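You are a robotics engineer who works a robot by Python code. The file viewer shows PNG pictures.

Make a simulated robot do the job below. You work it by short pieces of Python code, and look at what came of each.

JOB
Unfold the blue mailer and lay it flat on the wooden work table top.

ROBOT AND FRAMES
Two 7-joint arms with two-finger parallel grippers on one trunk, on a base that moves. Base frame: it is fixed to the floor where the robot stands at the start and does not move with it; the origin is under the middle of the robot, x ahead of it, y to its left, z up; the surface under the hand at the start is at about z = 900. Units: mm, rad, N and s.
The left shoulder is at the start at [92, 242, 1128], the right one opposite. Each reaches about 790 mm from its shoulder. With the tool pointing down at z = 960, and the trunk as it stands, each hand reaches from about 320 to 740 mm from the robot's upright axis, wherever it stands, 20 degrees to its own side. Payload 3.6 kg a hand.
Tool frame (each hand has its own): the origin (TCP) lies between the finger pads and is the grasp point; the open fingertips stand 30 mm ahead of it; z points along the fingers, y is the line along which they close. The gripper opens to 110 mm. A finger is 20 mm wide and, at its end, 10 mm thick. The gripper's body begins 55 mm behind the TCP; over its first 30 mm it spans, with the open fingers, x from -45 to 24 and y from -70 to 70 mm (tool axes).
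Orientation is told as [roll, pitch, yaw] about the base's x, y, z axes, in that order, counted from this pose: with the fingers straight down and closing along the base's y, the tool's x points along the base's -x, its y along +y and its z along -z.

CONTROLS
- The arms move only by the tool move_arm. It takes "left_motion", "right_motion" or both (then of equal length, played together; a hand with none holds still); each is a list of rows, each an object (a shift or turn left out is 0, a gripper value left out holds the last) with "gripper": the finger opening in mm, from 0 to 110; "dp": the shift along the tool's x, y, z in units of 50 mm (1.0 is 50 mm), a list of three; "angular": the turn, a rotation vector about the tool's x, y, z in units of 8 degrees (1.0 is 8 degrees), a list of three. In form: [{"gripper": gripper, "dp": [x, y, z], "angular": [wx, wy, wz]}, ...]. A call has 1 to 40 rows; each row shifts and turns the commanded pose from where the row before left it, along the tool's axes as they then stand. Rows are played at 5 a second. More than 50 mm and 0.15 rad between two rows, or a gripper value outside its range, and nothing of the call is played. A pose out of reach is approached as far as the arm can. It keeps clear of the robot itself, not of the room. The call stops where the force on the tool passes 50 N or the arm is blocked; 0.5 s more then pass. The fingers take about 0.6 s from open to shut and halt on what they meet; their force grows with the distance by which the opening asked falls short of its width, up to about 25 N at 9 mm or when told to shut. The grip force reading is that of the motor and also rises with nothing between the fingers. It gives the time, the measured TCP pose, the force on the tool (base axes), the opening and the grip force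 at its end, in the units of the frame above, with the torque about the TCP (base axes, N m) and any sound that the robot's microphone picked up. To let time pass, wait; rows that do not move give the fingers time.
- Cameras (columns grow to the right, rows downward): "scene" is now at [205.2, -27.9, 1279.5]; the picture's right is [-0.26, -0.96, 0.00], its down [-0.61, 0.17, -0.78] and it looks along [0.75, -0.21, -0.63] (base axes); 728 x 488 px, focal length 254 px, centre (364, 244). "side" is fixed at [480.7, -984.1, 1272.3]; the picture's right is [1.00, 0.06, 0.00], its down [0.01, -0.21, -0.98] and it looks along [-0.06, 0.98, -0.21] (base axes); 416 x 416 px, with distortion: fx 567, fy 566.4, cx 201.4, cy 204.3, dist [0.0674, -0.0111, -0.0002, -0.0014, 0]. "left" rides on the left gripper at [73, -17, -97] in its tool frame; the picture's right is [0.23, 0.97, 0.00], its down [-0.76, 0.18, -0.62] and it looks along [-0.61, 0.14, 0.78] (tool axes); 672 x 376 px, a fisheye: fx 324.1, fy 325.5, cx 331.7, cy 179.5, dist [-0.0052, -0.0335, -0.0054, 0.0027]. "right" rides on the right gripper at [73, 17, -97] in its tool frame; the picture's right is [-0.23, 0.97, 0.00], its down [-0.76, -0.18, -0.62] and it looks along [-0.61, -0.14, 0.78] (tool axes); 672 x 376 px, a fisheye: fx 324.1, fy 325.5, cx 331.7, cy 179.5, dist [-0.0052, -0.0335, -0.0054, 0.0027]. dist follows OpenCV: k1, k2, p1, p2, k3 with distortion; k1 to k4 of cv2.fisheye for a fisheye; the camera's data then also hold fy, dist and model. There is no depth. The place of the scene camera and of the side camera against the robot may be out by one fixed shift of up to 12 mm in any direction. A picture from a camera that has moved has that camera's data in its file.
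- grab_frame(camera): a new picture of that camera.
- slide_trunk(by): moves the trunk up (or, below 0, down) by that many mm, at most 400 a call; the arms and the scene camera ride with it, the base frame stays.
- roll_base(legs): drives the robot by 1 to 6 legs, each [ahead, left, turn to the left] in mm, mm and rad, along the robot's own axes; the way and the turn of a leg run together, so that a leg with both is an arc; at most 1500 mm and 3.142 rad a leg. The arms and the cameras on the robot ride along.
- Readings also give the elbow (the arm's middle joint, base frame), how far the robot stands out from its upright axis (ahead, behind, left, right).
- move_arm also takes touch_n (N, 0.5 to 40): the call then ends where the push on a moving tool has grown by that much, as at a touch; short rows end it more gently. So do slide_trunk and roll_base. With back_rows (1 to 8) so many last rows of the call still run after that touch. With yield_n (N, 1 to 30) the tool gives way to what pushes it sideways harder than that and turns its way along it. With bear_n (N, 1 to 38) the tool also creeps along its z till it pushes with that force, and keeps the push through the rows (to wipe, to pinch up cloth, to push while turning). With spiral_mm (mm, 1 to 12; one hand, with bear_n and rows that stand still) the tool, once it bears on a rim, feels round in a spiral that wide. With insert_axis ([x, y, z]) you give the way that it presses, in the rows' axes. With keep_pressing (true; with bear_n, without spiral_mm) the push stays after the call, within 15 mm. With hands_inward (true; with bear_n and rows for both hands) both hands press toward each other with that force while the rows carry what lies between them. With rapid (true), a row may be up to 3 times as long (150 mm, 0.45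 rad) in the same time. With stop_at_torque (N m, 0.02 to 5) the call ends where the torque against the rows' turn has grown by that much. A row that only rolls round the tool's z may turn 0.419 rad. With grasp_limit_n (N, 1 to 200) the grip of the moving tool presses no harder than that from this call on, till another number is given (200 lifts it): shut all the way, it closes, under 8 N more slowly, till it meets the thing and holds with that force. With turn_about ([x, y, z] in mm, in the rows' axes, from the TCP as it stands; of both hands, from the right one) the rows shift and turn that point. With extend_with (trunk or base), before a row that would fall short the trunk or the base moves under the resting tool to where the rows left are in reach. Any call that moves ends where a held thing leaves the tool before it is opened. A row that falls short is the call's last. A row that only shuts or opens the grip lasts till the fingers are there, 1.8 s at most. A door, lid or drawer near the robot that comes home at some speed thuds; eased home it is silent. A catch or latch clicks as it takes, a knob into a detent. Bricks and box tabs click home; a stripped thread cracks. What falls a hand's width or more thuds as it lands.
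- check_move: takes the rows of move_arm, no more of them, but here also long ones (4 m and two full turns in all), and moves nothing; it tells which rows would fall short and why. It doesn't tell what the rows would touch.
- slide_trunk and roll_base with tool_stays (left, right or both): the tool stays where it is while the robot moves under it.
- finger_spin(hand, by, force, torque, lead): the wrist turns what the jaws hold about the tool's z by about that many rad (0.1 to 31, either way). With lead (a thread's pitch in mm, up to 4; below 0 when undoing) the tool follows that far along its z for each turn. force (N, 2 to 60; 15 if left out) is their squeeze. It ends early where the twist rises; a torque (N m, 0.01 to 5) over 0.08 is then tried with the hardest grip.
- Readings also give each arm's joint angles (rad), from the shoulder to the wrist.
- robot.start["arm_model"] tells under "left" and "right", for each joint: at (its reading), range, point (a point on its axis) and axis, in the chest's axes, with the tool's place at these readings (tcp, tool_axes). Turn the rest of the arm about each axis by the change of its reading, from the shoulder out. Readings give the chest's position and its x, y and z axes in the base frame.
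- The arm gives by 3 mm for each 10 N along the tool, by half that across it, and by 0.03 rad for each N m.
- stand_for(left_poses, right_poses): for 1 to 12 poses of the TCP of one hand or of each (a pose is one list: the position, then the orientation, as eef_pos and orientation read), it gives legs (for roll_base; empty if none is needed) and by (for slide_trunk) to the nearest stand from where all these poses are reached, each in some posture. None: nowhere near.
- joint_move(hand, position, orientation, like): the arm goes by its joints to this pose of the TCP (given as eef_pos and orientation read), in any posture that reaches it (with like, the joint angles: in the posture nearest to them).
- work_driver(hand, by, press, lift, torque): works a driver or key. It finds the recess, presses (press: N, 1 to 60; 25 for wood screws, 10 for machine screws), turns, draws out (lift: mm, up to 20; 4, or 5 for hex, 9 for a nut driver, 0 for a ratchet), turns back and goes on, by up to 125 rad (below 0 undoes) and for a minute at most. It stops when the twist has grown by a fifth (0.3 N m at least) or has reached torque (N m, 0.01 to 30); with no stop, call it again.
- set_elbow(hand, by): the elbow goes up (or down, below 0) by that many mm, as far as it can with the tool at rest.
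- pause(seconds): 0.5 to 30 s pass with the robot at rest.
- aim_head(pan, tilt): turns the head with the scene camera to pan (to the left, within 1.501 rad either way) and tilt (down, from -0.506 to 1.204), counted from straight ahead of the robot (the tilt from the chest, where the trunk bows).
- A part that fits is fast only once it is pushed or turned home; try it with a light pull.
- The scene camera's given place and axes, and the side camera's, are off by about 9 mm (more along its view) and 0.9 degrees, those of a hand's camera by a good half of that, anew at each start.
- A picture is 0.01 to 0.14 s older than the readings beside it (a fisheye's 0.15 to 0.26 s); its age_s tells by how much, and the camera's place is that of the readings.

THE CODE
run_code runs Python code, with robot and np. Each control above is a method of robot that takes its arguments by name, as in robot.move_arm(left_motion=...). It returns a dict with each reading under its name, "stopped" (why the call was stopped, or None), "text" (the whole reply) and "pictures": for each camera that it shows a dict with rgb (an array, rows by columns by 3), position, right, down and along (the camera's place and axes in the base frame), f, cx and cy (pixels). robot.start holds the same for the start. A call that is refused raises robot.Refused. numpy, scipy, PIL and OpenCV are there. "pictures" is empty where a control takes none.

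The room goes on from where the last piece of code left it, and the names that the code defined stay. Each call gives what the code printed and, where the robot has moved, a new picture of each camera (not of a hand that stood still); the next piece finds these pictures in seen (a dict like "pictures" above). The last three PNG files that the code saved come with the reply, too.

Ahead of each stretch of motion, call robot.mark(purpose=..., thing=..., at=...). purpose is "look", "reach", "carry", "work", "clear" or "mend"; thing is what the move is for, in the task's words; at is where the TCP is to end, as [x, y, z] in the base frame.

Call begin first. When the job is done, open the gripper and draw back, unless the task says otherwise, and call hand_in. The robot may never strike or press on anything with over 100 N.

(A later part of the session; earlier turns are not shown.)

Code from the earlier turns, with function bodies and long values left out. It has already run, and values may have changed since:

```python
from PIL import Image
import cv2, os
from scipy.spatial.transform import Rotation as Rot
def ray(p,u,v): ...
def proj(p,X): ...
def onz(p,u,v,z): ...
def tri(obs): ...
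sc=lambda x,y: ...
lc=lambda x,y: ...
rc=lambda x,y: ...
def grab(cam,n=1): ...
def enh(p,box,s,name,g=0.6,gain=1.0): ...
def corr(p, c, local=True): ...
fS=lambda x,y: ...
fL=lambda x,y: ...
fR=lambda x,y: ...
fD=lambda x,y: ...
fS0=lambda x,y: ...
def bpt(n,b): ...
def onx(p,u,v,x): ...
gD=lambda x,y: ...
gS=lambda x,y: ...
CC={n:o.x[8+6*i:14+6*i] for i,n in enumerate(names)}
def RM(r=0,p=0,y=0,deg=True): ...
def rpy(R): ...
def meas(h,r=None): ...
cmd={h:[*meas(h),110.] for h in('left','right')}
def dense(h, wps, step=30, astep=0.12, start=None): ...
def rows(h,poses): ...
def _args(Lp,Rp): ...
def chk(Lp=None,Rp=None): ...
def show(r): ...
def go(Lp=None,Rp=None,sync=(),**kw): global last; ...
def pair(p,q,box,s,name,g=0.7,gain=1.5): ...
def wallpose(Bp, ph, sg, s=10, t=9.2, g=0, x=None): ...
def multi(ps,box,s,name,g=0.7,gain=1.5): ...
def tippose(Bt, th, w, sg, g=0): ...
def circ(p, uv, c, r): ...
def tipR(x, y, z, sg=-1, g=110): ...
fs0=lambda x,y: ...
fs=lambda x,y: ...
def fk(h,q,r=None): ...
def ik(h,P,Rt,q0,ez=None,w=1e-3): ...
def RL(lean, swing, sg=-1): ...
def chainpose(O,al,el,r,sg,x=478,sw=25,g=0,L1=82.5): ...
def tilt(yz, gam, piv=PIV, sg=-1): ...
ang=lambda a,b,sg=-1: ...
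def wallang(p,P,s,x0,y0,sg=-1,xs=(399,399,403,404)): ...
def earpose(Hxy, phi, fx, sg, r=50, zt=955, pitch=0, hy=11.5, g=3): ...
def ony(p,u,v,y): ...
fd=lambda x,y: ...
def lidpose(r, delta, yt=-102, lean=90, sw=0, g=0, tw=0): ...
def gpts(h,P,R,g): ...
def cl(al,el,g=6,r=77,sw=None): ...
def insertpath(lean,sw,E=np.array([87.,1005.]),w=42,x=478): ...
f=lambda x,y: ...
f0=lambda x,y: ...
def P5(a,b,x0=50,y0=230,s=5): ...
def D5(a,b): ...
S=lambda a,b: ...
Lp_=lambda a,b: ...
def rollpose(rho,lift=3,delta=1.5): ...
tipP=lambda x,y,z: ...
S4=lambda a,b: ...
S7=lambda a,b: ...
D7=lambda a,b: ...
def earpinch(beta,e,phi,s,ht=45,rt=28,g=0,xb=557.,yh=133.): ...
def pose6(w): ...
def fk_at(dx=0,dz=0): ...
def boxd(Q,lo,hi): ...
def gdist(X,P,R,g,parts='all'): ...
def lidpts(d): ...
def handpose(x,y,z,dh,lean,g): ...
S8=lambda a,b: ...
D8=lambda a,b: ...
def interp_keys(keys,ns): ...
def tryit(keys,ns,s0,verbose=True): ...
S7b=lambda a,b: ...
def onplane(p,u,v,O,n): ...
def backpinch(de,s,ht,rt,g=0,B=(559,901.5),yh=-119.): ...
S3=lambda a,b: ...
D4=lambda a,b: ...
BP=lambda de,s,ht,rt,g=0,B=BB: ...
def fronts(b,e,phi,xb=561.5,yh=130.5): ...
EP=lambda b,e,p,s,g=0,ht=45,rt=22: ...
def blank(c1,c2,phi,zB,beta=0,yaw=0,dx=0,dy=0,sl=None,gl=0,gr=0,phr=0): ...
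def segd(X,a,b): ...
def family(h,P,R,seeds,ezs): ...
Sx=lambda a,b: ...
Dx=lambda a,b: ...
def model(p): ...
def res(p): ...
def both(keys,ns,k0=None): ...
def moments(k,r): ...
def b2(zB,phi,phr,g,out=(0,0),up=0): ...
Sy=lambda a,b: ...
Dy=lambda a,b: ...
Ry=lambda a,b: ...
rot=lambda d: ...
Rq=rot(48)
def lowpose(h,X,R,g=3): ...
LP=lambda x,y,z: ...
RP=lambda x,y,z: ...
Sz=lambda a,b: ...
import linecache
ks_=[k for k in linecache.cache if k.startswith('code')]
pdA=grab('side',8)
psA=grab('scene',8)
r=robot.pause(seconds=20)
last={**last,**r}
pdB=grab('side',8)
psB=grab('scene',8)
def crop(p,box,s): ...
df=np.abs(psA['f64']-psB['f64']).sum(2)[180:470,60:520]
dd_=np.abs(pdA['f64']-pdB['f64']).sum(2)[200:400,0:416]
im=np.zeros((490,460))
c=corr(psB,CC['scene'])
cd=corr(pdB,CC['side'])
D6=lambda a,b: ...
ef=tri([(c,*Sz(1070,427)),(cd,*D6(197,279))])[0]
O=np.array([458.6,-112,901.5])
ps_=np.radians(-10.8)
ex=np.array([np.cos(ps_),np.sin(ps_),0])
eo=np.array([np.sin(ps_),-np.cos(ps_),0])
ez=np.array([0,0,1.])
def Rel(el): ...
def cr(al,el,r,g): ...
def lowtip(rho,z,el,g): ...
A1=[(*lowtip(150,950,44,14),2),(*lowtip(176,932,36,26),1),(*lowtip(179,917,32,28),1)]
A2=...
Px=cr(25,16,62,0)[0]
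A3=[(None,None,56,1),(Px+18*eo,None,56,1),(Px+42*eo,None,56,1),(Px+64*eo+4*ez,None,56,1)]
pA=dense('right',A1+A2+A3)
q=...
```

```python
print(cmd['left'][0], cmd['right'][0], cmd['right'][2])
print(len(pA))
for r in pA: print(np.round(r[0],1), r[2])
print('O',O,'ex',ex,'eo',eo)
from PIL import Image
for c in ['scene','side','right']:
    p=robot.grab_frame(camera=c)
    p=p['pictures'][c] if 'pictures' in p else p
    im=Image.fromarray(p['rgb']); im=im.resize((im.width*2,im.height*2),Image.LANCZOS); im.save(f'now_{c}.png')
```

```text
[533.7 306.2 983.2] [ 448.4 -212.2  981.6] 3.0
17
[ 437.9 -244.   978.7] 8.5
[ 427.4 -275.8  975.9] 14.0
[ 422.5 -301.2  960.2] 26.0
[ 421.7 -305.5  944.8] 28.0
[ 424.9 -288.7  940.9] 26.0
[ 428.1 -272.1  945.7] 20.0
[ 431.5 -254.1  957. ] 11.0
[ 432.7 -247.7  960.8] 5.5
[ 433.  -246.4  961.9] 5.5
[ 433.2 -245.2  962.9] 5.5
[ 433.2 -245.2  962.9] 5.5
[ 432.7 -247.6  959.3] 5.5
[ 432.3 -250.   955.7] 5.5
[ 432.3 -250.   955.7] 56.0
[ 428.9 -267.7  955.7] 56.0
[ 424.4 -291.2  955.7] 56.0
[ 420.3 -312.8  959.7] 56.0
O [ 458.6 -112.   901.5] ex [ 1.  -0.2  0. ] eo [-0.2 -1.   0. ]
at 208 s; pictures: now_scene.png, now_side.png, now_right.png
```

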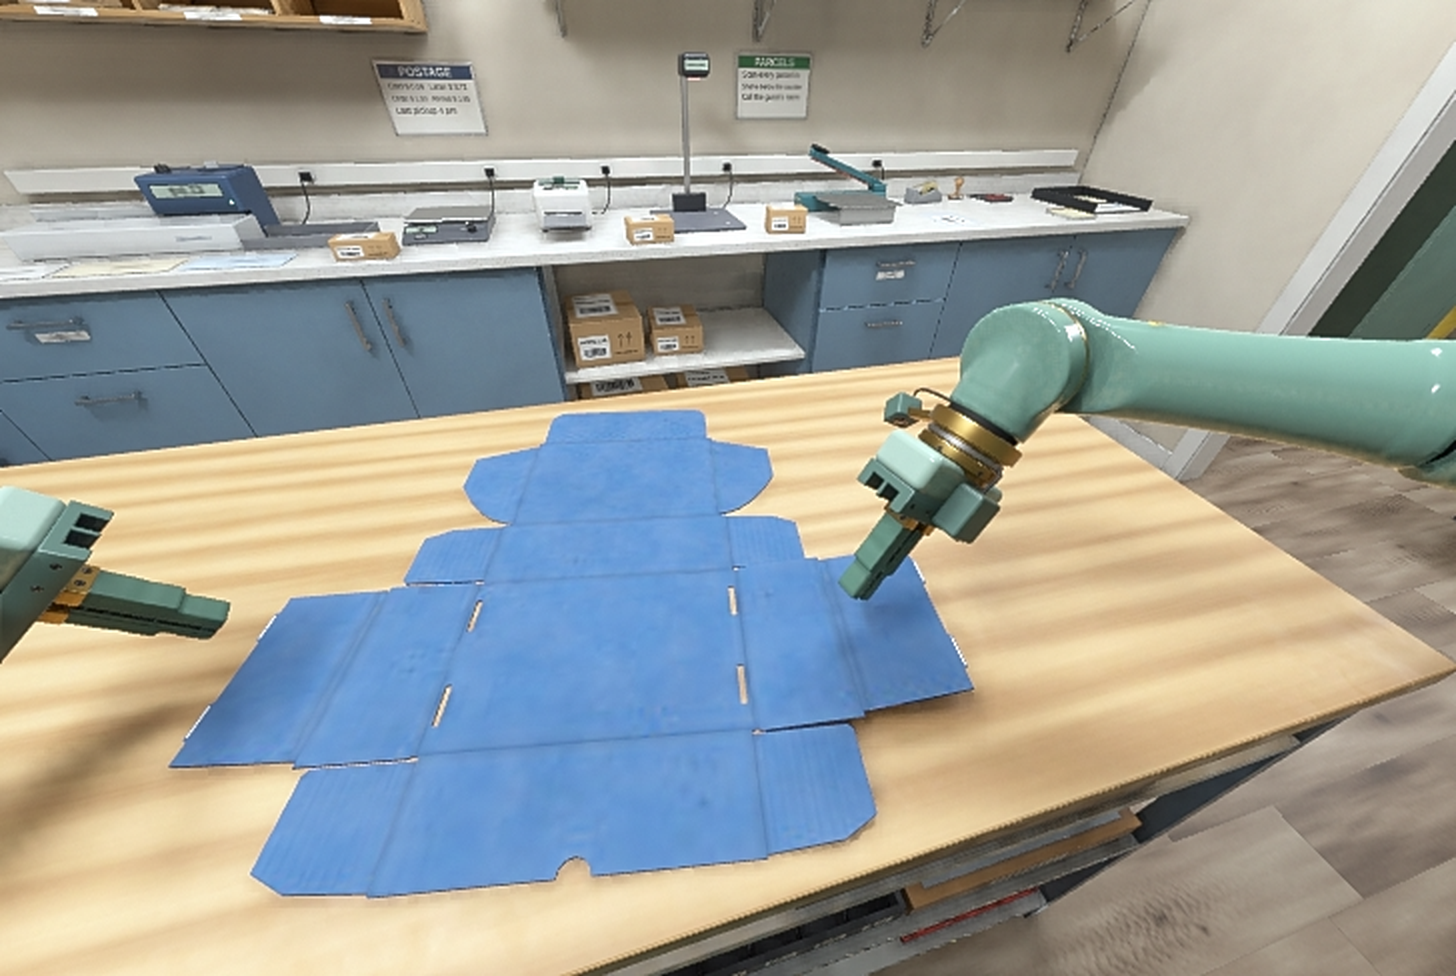

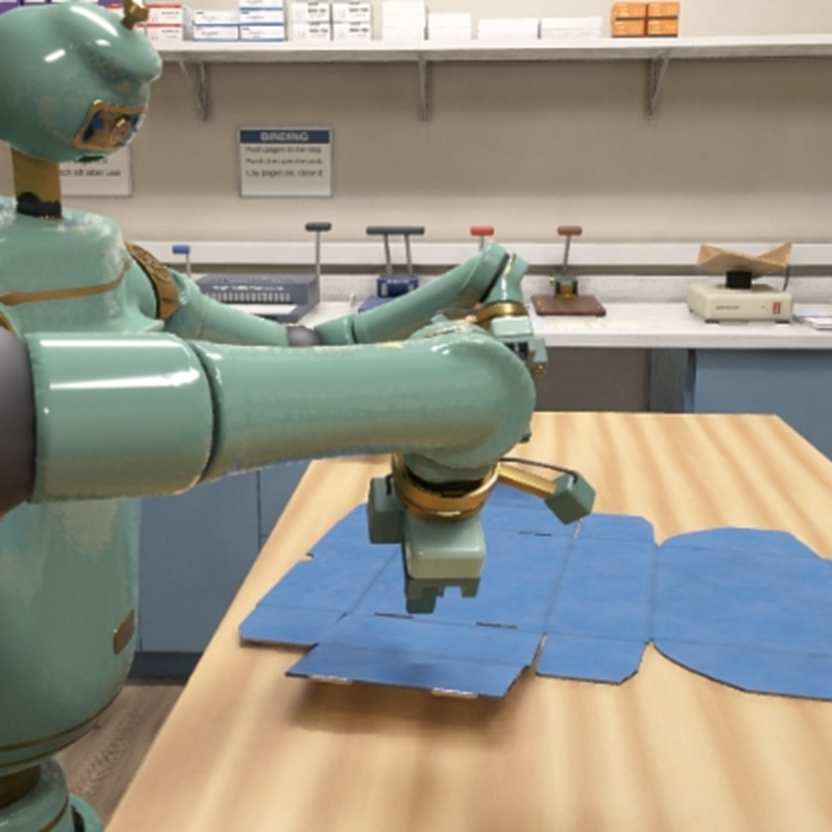

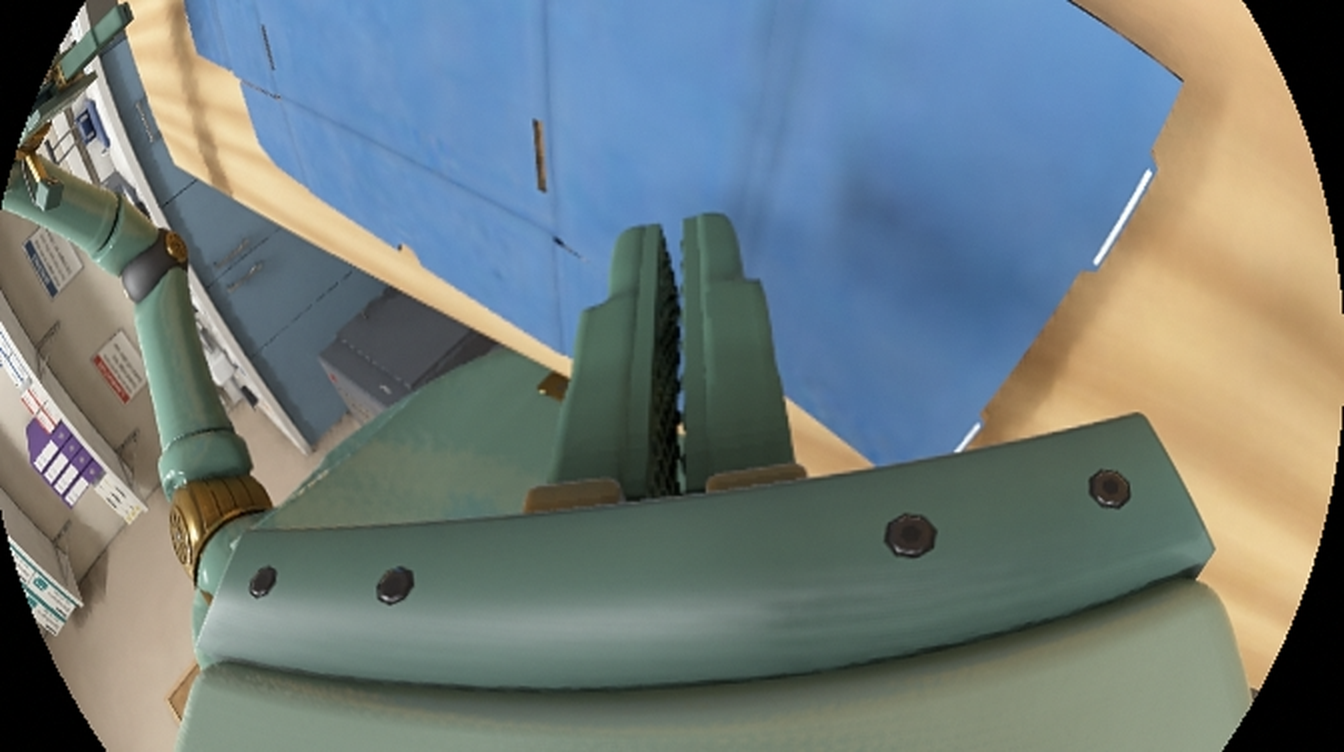

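```python
robot.mark(purpose='reach',thing="blue mailer's right side wall (free edge)",at=[float(v) for v in pA[3][0]])
r=go(None,pA[:4])
```

```text
Traceback (most recent call last):
  File "code131", line 2, in <module>
    r=go(None,pA[:4])
  File "code6", line 44, in go
    r=robot.move_arm(**_args(Lp,Rp),**kw); last={**last,**r}
Refused: row 1 steps farther than a row can; nothing moved
at 208 s; pictures: scene, side
```

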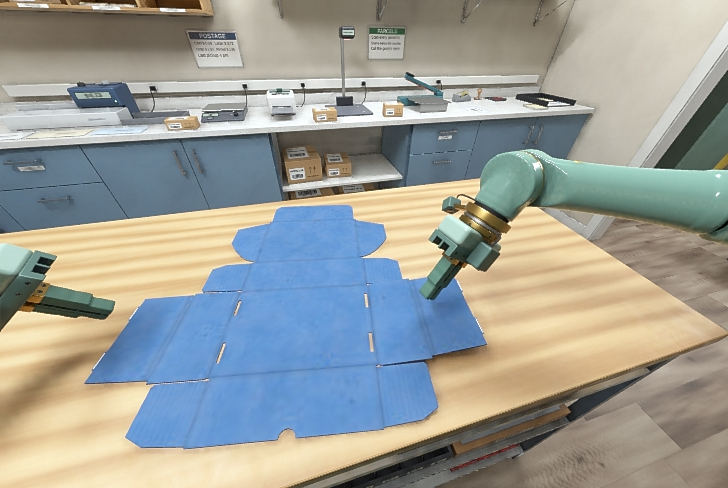

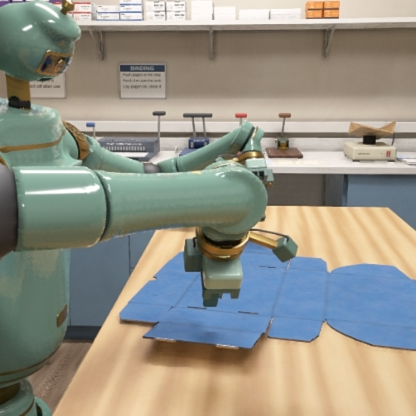

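```python
np.set_printoptions(suppress=True,precision=2)
prev=cmd['right']
for i,r_ in enumerate(pA):
    print(i,np.round(r_[0],1),'step',round(np.linalg.norm(r_[0]-prev[0]),1),'ang',round(np.linalg.norm(Rot.from_matrix(prev[1].T@r_[1]).as_rotvec()),3),'z',r_[1][:,2],'g',r_[2])
    prev=r_
for w in A1+A2+A3: print(w[0] if w[0] is None else np.round(w[0],1), None if w[1] is None else w[1][:,2], w[2:])
print(cmd['right'][1], Rq)
```

```text
0 [ 437.9 -244.   978.7] step 33.6 ang 0.215 z [-0.01  0.64 -0.76] g 8.5
1 [ 427.4 -275.8  975.9] step 33.6 ang 0.215 z [ 0.13  0.71 -0.69] g 14.0
2 [ 422.5 -301.2  960.2] step 30.3 ang 0.14 z [ 0.15  0.79 -0.59] g 26.0
3 [ 421.7 -305.5  944.8] step 16.0 ang 0.07 z [ 0.16  0.83 -0.53] g 28.0
4 [ 424.9 -288.7  940.9] step 17.5 ang 0.052 z [ 0.16  0.86 -0.48] g 26.0
5 [ 428.1 -272.1  945.7] step 17.6 ang 0.07 z [ 0.17  0.89 -0.42] g 20.0
6 [ 431.5 -254.1  957. ] step 21.5 ang 0.07 z [ 0.17  0.92 -0.36] g 11.0
7 [ 432.7 -247.7  960.8] step 7.6 ang 0.07 z [ 0.18  0.94 -0.29] g 5.5
8 [ 433.  -246.4  961.9] step 1.6 ang 0.035 z [ 0.18  0.95 -0.26] g 5.5
9 [ 433.2 -245.2  962.9] step 1.6 ang 0.035 z [ 0.18  0.96 -0.22] g 5.5
10 [ 433.2 -245.2  962.9] step 0.0 ang 0.0 z [ 0.18  0.96 -0.22] g 5.5
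11 [ 432.7 -247.6  959.3] step 4.3 ang 0.026 z [ 0.18  0.95 -0.25] g 5.5
12 [ 432.3 -250.   955.7] step 4.3 ang 0.026 z [ 0.18  0.94 -0.28] g 5.5
13 [ 432.3 -250.   955.7] step 0.0 ang 0.0 z [ 0.18  0.94 -0.28] g 56.0
14 [ 428.9 -267.7  955.7] step 18.0 ang 0.0 z [ 0.18  0.94 -0.28] g 56.0
15 [ 424.4 -291.2  955.7] step 24.0 ang 0.0 z [ 0.18  0.94 -0.28] g 56.0
16 [ 420.3 -312.8  959.7] step 22.4 ang 0.0 z [ 0.18  0.94 -0.28] g 56.0
[ 427.4 -275.8  975.9] [ 0.13  0.71 -0.69] (14, 2)
[ 422.5 -301.2  960.2] [ 0.15  0.79 -0.59] (26, 1)
[ 421.7 -305.5  944.8] [ 0.16  0.83 -0.53] (28, 1)
[ 424.9 -288.7  940.9] [ 0.16  0.86 -0.48] (26, 1)
[ 428.1 -272.1  945.7] [ 0.17  0.89 -0.42] (20, 1)
[ 431.5 -254.1  957. ] [ 0.17  0.92 -0.36] (11, 1)
[ 432.7 -247.7  960.8] [ 0.18  0.94 -0.29] (5.5, 1)
[ 433.2 -245.2  962.9] [ 0.18  0.96 -0.22] (5.5, 2)
None None (None, 1)
[ 432.3 -250.   955.7] [ 0.18  0.94 -0.28] (5.5, 2)
None None (56, 1)
[ 428.9 -267.7  955.7] None (56, 1)
[ 424.4 -291.2  955.7] None (56, 1)
[ 420.3 -312.8  959.7] None (56, 1)
[[ 0.98  0.14 -0.13]
 [ 0.19 -0.81  0.55]
 [-0.03 -0.57 -0.82]] [[ 0.98  0.14 -0.13]
 [ 0.19 -0.81  0.55]
 [-0.03 -0.57 -0.82]]
at 208 s; pictures: none, as the robot has not moved
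```

```python
A1[0]=(A1[0][0],A1[0][1],14,4)
p1=dense('right',A1); p2=dense('right',A2,start=p1[-1]); p3=dense('right',A3,start=p2[-1])
for q in p1+p2+p3: print(np.round(q[0],1), 'minz', round(gpts('right',*q)[:,2].min(),1))
c=robot.check_move(**_args(None,p1+p2+p3)); print(c['text'])
robot.mark(purpose='reach',thing="blue mailer's right side wall (free edge)",at=[float(v) for v in p1[-1][0]])
r=go(None,p1)
```

```text
[ 443.1 -228.1  980.2] minz 948.3
[ 437.9 -244.   978.7] minz 946.5
[ 432.6 -259.9  977.3] minz 944.7
[ 427.4 -275.8  975.9] minz 942.8
[ 422.5 -301.2  960.2] minz 923.9
[ 421.7 -305.5  944.8] minz 908.5
[ 424.9 -288.7  940.9] minz 906.3
[ 428.1 -272.1  945.7] minz 914.6
[ 431.5 -254.1  957. ] minz 920.7
[ 432.7 -247.7  960.8] minz 919.5
[ 433.  -246.4  961.9] minz 918.2
[ 433.2 -245.2  962.9] minz 916.8
[ 433.2 -245.2  962.9] minz 916.8
[ 432.7 -247.6  959.3] minz 915.0
[ 432.3 -250.   955.7] minz 913.2
[ 432.3 -250.   955.7] minz 910.9
[ 428.9 -267.7  955.7] minz 910.9
[ 424.4 -291.2  955.7] minz 910.9
[ 420.3 -312.8  959.7] minz 914.9
every row is in reach
t 210.6 stopped: None
left [534.0, 306.3, 984.2] [-38.3  -2.9  10.4] F [1.3, -0.5, -0.2] T [0.03, 0.01, 0.03] w 2.0 gf 0.1 q [1.014, 0.953, -0.443, 1.658, 2.327, -1.955, 1.304]
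right [422.2, -309.3, 947.0] [-58.   -0.2 169.2] F [0.7, 0.6, 0.4] T [-0.01, -0.01, -0.02] w 27.7 gf 0.1 q [1.81, 1.555, -1.874, 1.958, -0.915, 1.091, -0.187]
  | right joints allow a turn about the tool's z of: [3.142, -2.793]
at 211 s; pictures: scene, right, side
```

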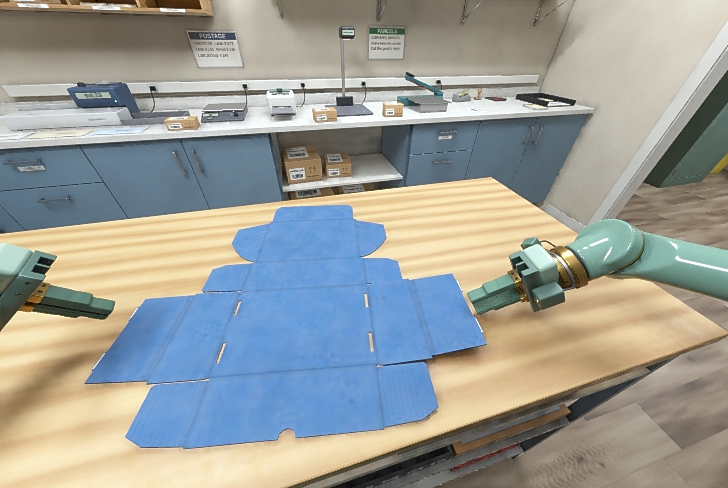

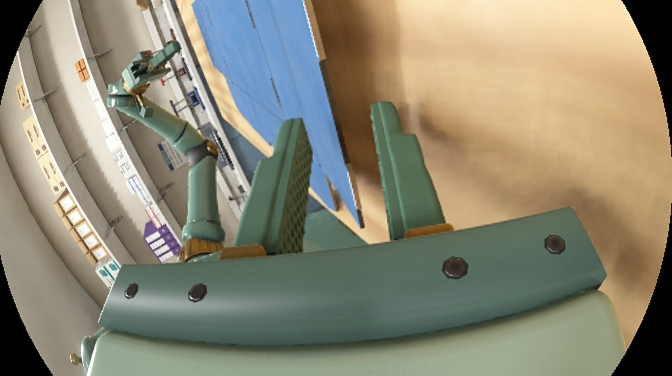

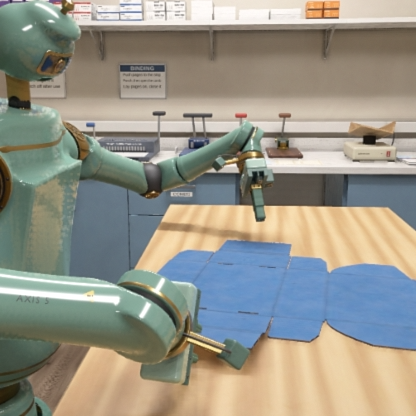

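```python
robot.mark(purpose='work',thing="blue mailer's right side wall: bend its crease past flat",at=[float(v) for v in p2[6][0]])
r=go(None,p2[:7])
ps=grab('scene',3); enh(ps,(330,220,600,400),4,'a_scene.png',g=0.9)
```

```text
t 212.1 stopped: None
left [534.2, 306.2, 984.1] [-38.3  -2.9  10.4] F [-0.5, -0.4, 0.7] T [-0.01, 0.03, 0.01] w 2.0 gf 0.1 q [1.014, 0.953, -0.443, 1.658, 2.327, -1.955, 1.306]
right [435.1, -248.5, 963.4] [-76.8  -0.3 169.3] F [0.7, 0.1, -1.4] T [-0.04, -0.04, 0.03] w 6.2 gf 1.4 q [1.655, 1.449, -1.848, 1.976, -0.398, 0.927, -0.513]
  | right joints allow a turn about the tool's z of: [3.665, -2.443]
at 212 s; pictures: scene, right, side, a_scene.png
```

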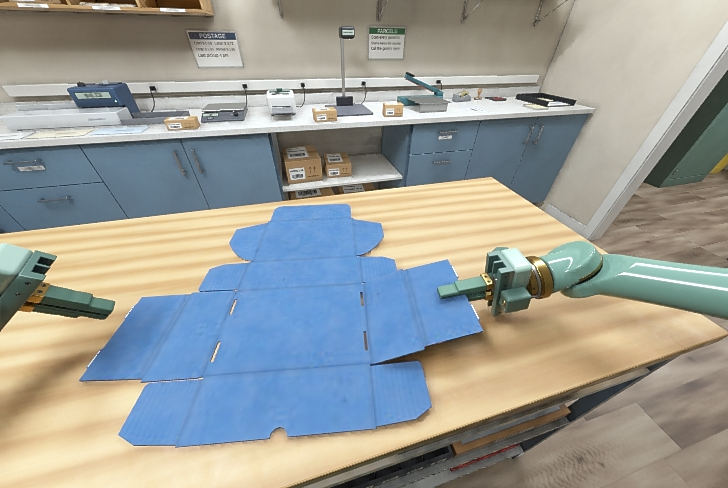

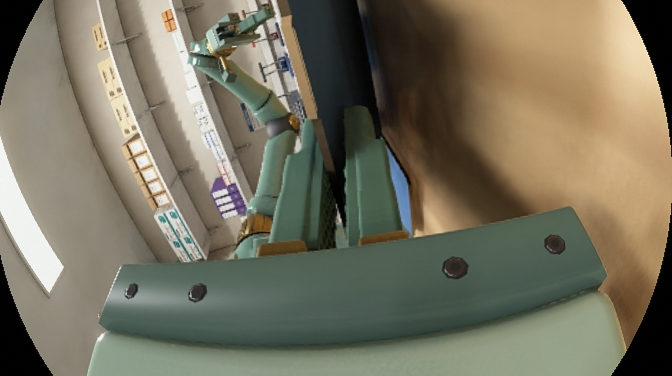

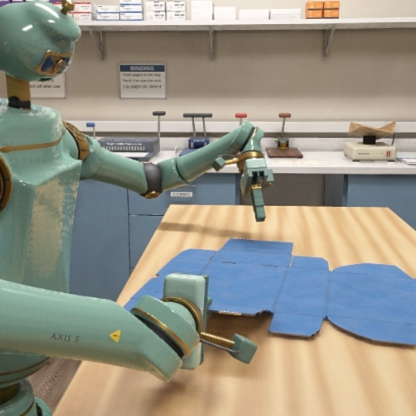

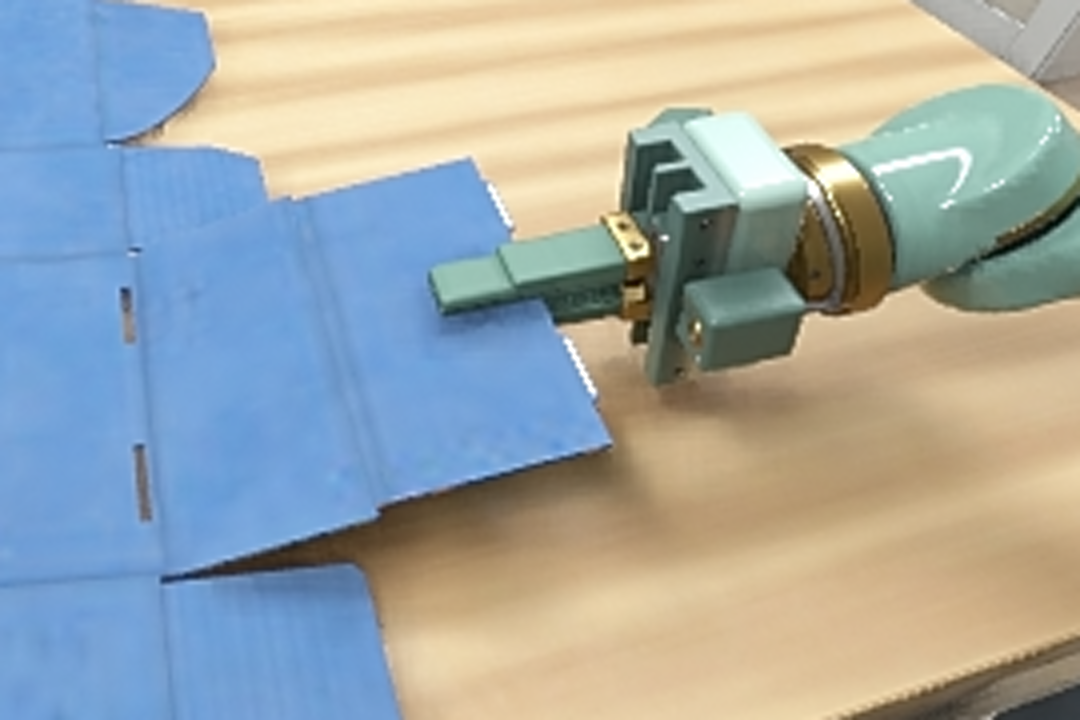

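```python
pc=corr(ps,CC['scene'])
Q=lambda a,b:(330+a/4-.5,220+b/4-.5)
Hf=onz(pc,*Q(163,578),903); Hb=onz(pc,*Q(135,252),903)
print(Hf,Hb, np.degrees(np.arctan2(*(Hb-Hf)[[1,0]])))
exn=(Hb-Hf)/np.linalg.norm(Hb-Hf); eon=np.array([exn[1],-exn[0],0])
def onpl(p,uv,X0,n):
    o,d=ray(p,*uv); return o+d*((X0-o)@n)/(d@n)
for nm,uv,X0 in [('front crease',Q(376,514),Hf),('front corner',Q(612,443),Hf+exn*4),('back crease',Q(290,198),Hb),('back corner',Q(471,158),Hb-exn*4)]:
    X=onpl(pc,uv,X0,exn); print(nm,X,'rho',(X-X0)@eon,'h',X[2]-903)
```

```text
[381.64 -84.37 903.  ] [ 545.   -117.67  903.  ] -11.5205415235743
front crease [ 366.34 -159.42  941.43] rho 76.59496101145992 h 38.42742932893589
front corner [ 354.28 -238.61  972.97] rho 156.59032272628562 h 69.96696827117069
back crease [ 529.77 -192.37  937.01] rho 76.24147112521814 h 34.009666227226944
back corner [ 509.08 -273.87  962.78] rho 160.2322009727405 h 59.78448384087301
at 212 s; pictures: none, as the robot has not moved
```

```python
P_,R_,g_=cmd['right']
robot.mark(purpose='work',thing="blue mailer's right side wall: bend its crease past flat",at=[float(v) for v in P_])
r=go(None,[(P_,R_,0.0)])
ps=grab('scene',4); enh(ps,(330,220,600,400),4,'a_scene.png',g=0.9)
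pr=grab('right',2); enh(pr,(240,0,480,260),4,'a_right.png',g=0.55)
```

```text
t 212.9 stopped: None
left [534.0, 306.3, 984.2] [-38.3  -2.9  10.4] F [0.0, 0.2, -0.8] T [-0.03, -0.04, 0.01] w 2.0 gf 0.1 q [1.014, 0.953, -0.443, 1.658, 2.327, -1.955, 1.304]
right [435.1, -248.2, 963.4] [-76.9  -0.4 169.1] F [0.3, -0.4, -0.1] T [-0.04, -0.01, 0.03] w 2.4 gf 25.2 q [1.655, 1.449, -1.848, 1.976, -0.398, 0.927, -0.513]
  | right joints allow a turn about the tool's z of: [3.665, -2.443]
at 213 s; pictures: scene, right, side, a_scene.png, a_right.png
```

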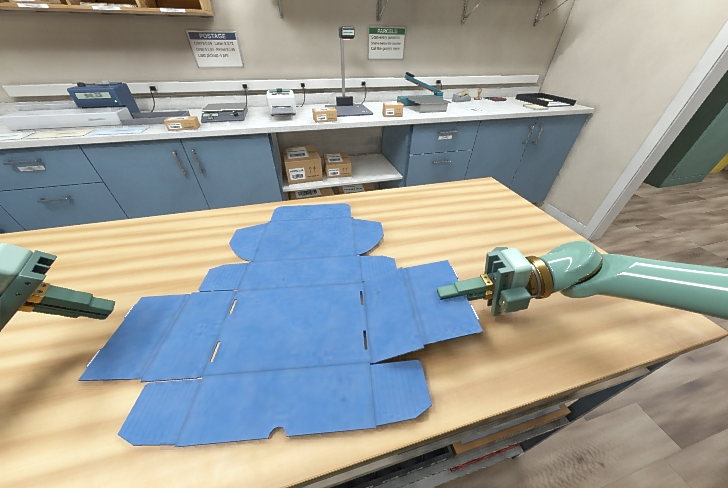

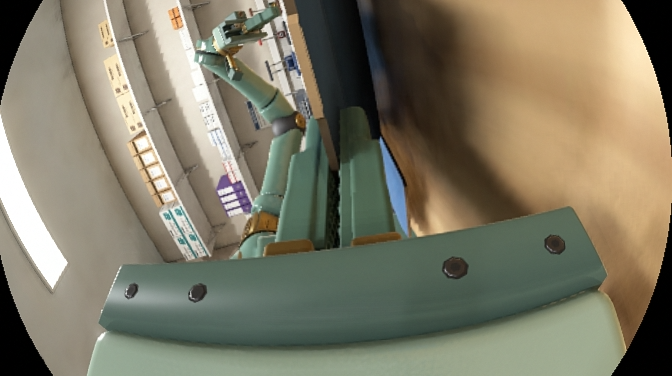

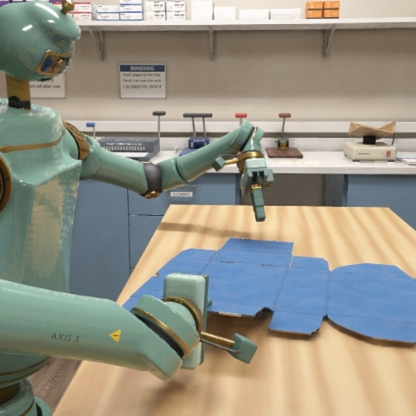

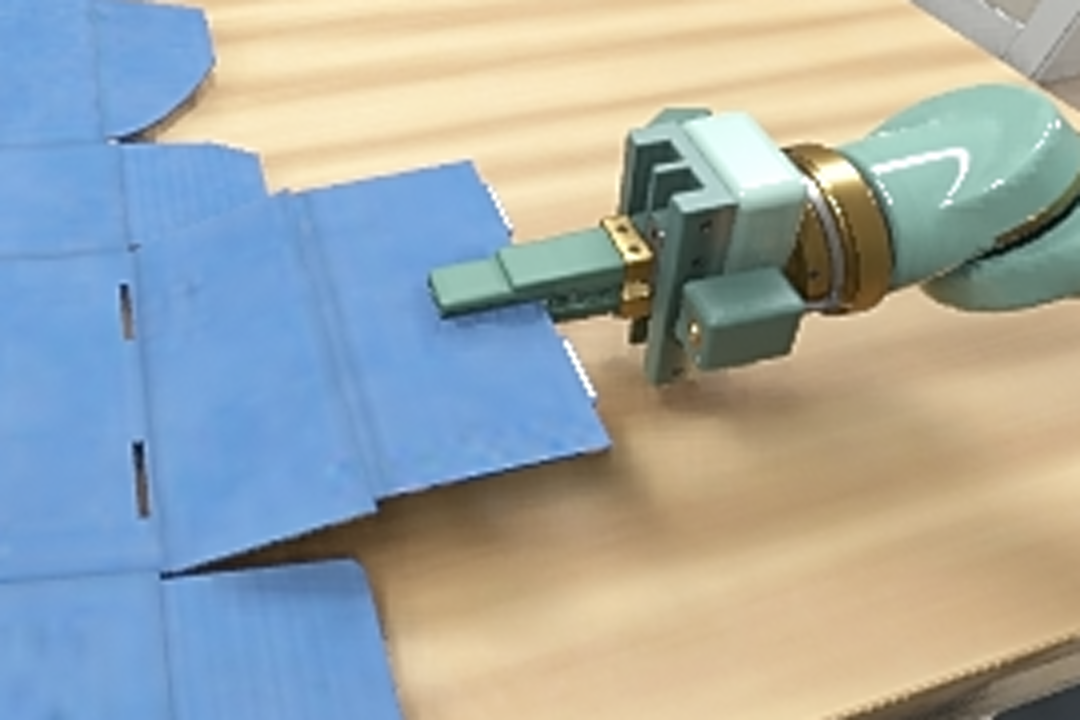

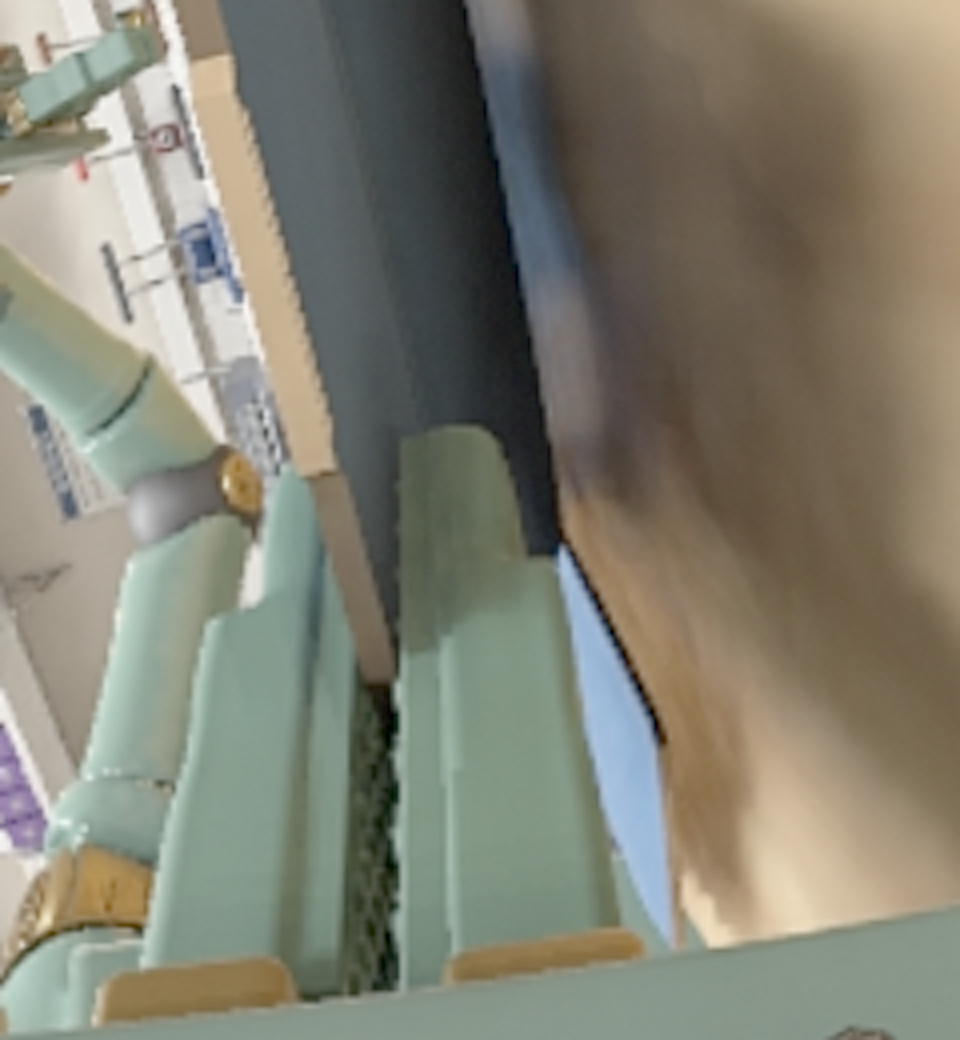

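```python
enh(ps,(60,250,520,460),3,'a_scene2.png',g=0.9)
pd=grab('side',4); enh(pd,(110,220,416,360),4,'a_side2.png',g=0.9)
```

```text
at 213 s; pictures: a_scene2.png, a_side2.png
```

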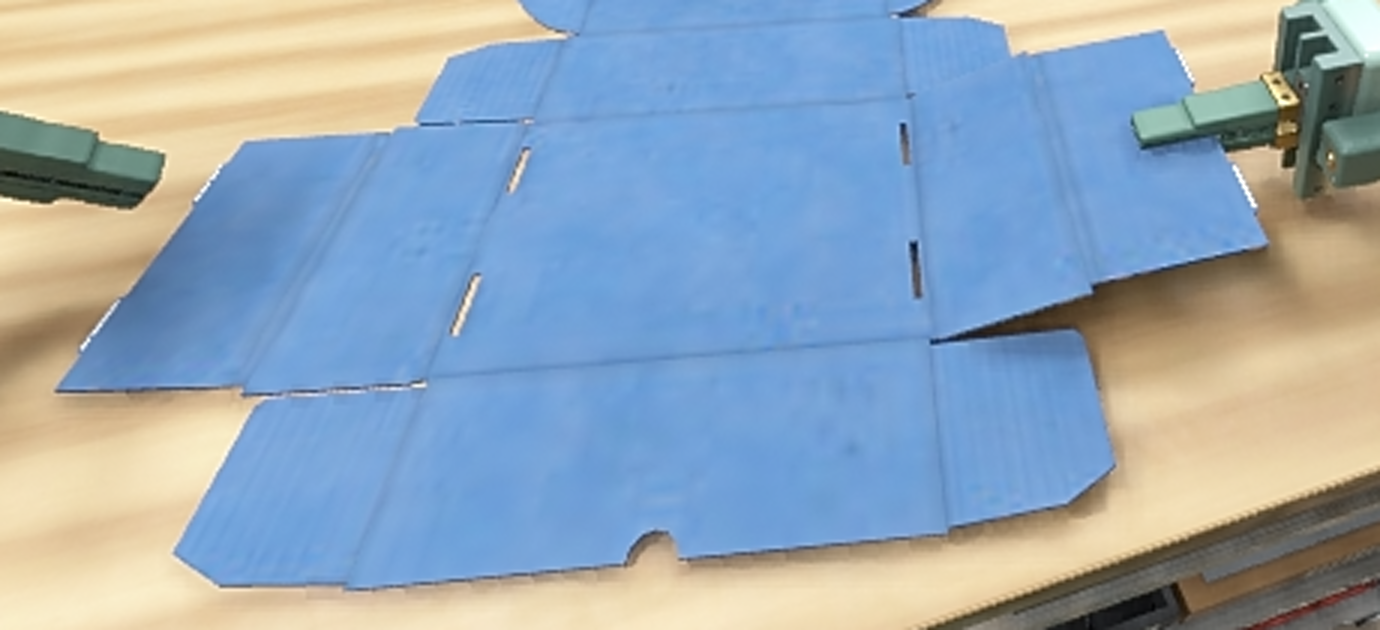

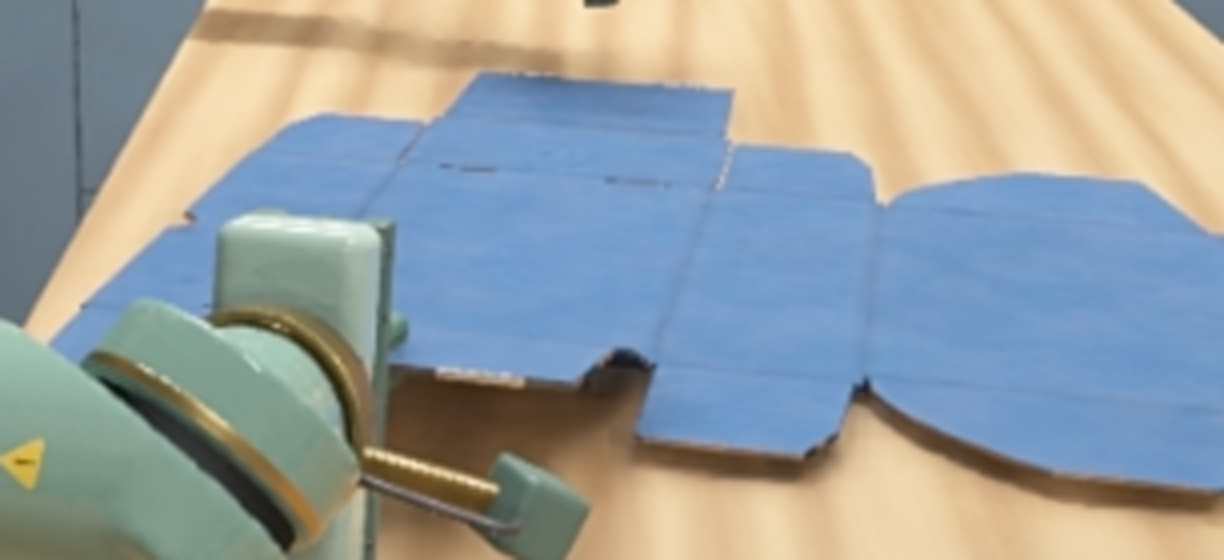

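```python
P_,R_,g_=cmd['right']
Pk=P_+np.array([0,0,8.5])+eo*0.0
pk=dense('right',[(Pk,Rel(2),0.0,4),(None,None,None,1)])
for q in pk: print(np.round(q[0],1),'minz',round(gpts('right',*q)[:,2].min(),1))
c=robot.check_move(**_args(None,pk)); print(c['text'])
print({k:v for k,v in last.items() if 'elbow' in k})
robot.mark(purpose='work',thing="blue mailer's right side wall: bend its crease past flat",at=[float(v) for v in Pk])
r=go(None,pk)
ps=grab('scene',4); enh(ps,(60,250,520,460),3,'a_scene2.png',g=0.9)
pd=grab('side',4); enh(pd,(0,220,416,416),3,'a_side2.png',g=0.9)
```

```text
[ 433.2 -245.2  965. ] minz 915.8
[ 433.2 -245.2  967.2] minz 914.9
[ 433.2 -245.2  969.3] minz 914.1
[ 433.2 -245.2  971.4] minz 913.4
[ 433.2 -245.2  971.4] minz 913.4
every row is in reach
{'left_elbow': [248.6, 489.0, 1014.6], 'right_elbow': [156.3, -544.5, 1111.8]}
t 214.1 stopped: None
left [534.1, 306.3, 984.1] [-38.3  -2.9  10.4] F [-0.1, 0.4, 0.3] T [-0.01, 0.02, 0.01] w 2.0 gf 0.0 q [1.014, 0.953, -0.443, 1.658, 2.327, -1.955, 1.306]
right [435.3, -246.1, 972.0] [-87.9  -0.3 169.1] F [0.1, -0.7, -0.8] T [-0.06, 0.0, 0.0] w 2.4 gf 25.0 q [1.552, 1.422, -1.82, 1.929, -0.164, 1.038, -0.799]
  | right joints allow a turn about the tool's z of: [4.014, -2.269]
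at 214 s; pictures: scene, right, side, a_scene2.png, a_side2.png
```

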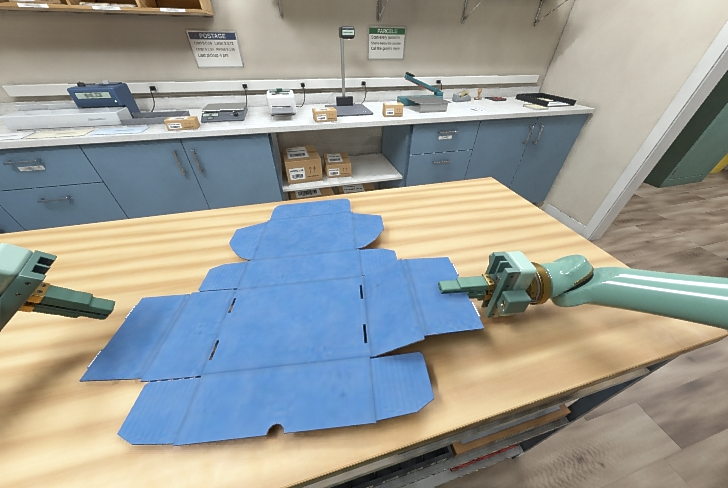

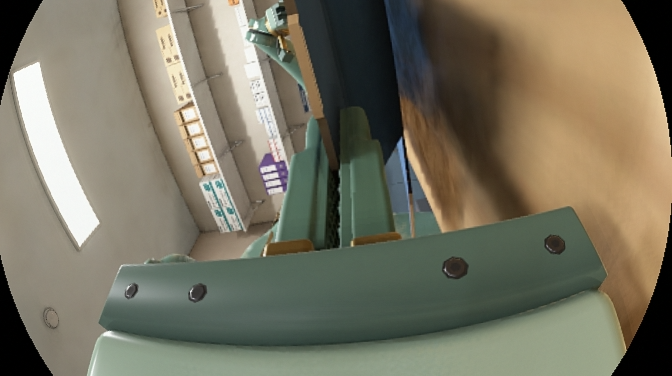

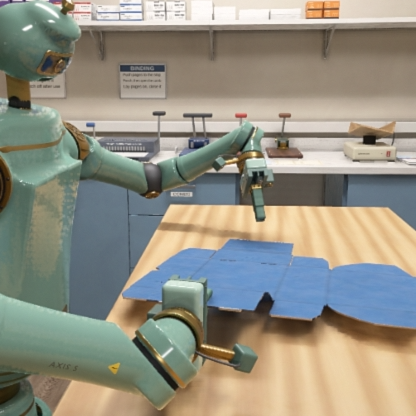

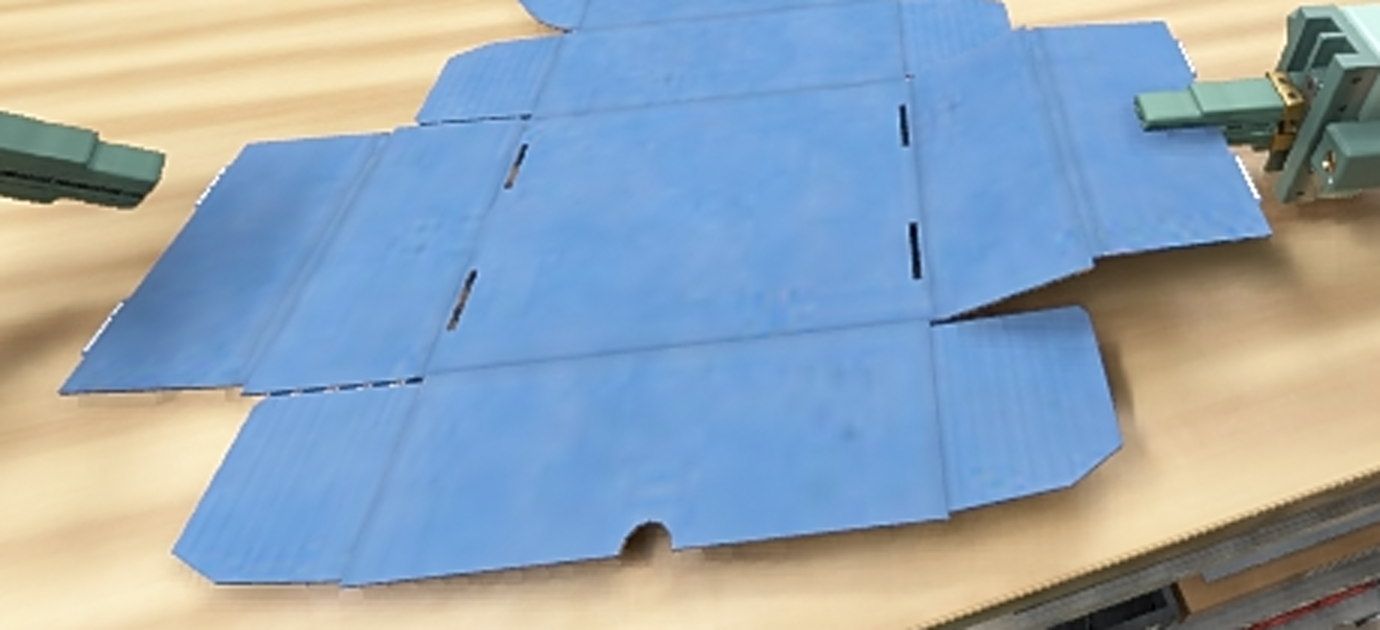

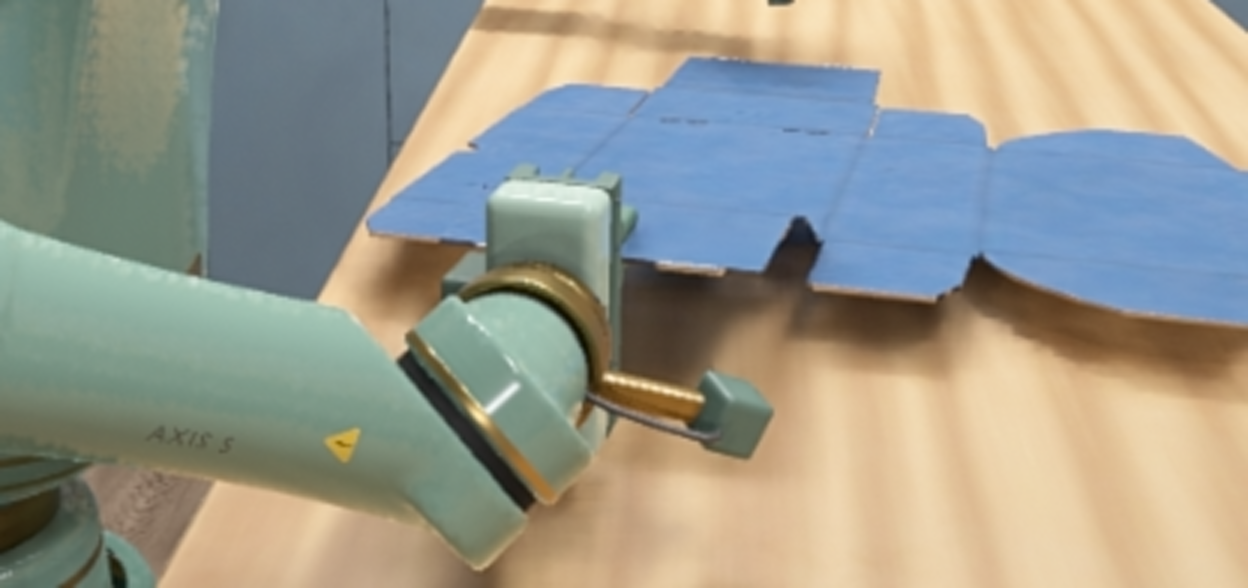

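```python
pc=corr(ps,CC['scene'])
Q3=lambda a,b:(60+a/3-.5,250+b/3-.5)
Lf=onz(pc,*Q3(60,393),903); Lb=onz(pc,*Q3(246,144),903); print(Lf,Lb,np.degrees(np.arctan2(*(Lb-Lf)[[1,0]])))
a=np.radians(-11.0); exn=np.array([np.cos(a),np.sin(a),0]); eon=np.array([exn[1],-exn[0],0])
for side,X0,pts in [('front',Lf-exn*3,[(244,394),(422,380),(932,322),(1093,266),(1270,232)]),('back',Lb+exn*3,[(392,129),(528,120),(910,78),(1022,29),(1164,20)])]:
    W=np.array([onpl(pc,Q3(*p_),X0+(exn*(3 if side=='front' else -3) if i==4 else 0),exn) for i,p_ in enumerate(pts)])
    rho=(W-X0)@eon; h=W[:,2]-903
    print(side,np.round(rho,1),np.round(h,1),'len',np.round(np.hypot(np.diff(rho),np.diff(h)),1),'ang',np.round(np.degrees(np.arctan2(np.diff(h),np.diff(rho))),1))
```

```text
[468.31 327.67 903.  ] [617.16 300.24 903.  ] -10.44227375265242
front [ 81.6 166.4 420.8 496.  579.1] [-8.1 -7.  15.3 57.8 72.2] len [ 84.8 255.4  86.4  84.3] ang [ 0.8  5.  29.5  9.8]
back [ 89.2 174.6 422.5 492.4 581.1] [ 3.6  5.4 26.6 65.4 70.3] len [ 85.4 248.8  80.   88.8] ang [ 1.2  4.9 29.   3.1]
at 214 s; pictures: none, as the robot has not moved
```

```python
pl=dense('right',[(p2[-1][0],p2[-1][1],0.0,4)])
p3=dense('right',A3,start=pl[-1])
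for q in pl+p3: print(np.round(q[0],1),q[2],'minz',round(gpts('right',*q)[:,2].min(),1))
robot.mark(purpose='carry',thing="blue mailer's right side wall: lay it down",at=[float(v) for v in pl[-1][0]])
r=go(None,pl)
robot.mark(purpose='clear',thing="blue mailer's right side wall",at=[float(v) for v in p3[-1][0]])
r=go(None,p3)
ps=grab('scene',4); enh(ps,(60,250,520,460),3,'a_scene2.png',g=0.9)
pr=grab('right',2); enh(pr,(200,0,500,260),4,'a_right.png',g=0.7)
```

```text
[ 433.  -246.4  967.5] 0.0 minz 913.0
[ 432.7 -247.6  963.6] 0.0 minz 912.9
[ 432.5 -248.8  959.7] 0.0 minz 913.0
[ 432.3 -250.   955.7] 0.0 minz 913.2
[ 432.3 -250.   955.7] 56.0 minz 910.9
[ 428.9 -267.7  955.7] 56.0 minz 910.9
[ 424.4 -291.2  955.7] 56.0 minz 910.9
[ 420.3 -312.8  959.7] 56.0 minz 914.9
t 215.4 stopped: None
left [534.1, 306.2, 984.2] [-38.3  -2.9  10.4] F [0.1, 0.6, -0.2] T [0.02, 0.02, 0.01] w 2.0 gf 0.1 q [1.014, 0.953, -0.443, 1.658, 2.327, -1.955, 1.304]
right [432.4, -252.0, 956.0] [-74.   -0.2 169.3] F [-0.9, 0.0, 1.0] T [-0.06, -0.03, 0.08] w 2.4 gf 24.6 q [1.644, 1.456, -1.829, 1.976, -0.473, 0.923, -0.456]
  | right joints allow a turn about the tool's z of: [3.491, -2.618]
t 217.2 stopped: None
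left [534.1, 306.4, 984.0] [-38.3  -2.9  10.4] F [-0.7, 0.7, -0.1] T [-0.05, -0.01, 0.02] w 2.0 gf 0.2 q [1.014, 0.953, -0.443, 1.658, 2.327, -1.955, 1.304]
right [418.5, -314.7, 961.6] [-74.   -0.2 169.4] F [0.4, -0.2, 0.4] T [0.0, -0.01, -0.03] w 55.5 gf 0.0 q [1.63, 1.566, -1.796, 1.874, -0.553, 1.175, -0.562]
  | right joints allow a turn about the tool's z of: [3.491, -2.443]
at 217 s; pictures: scene, right, side, a_scene2.png, a_right.png
```

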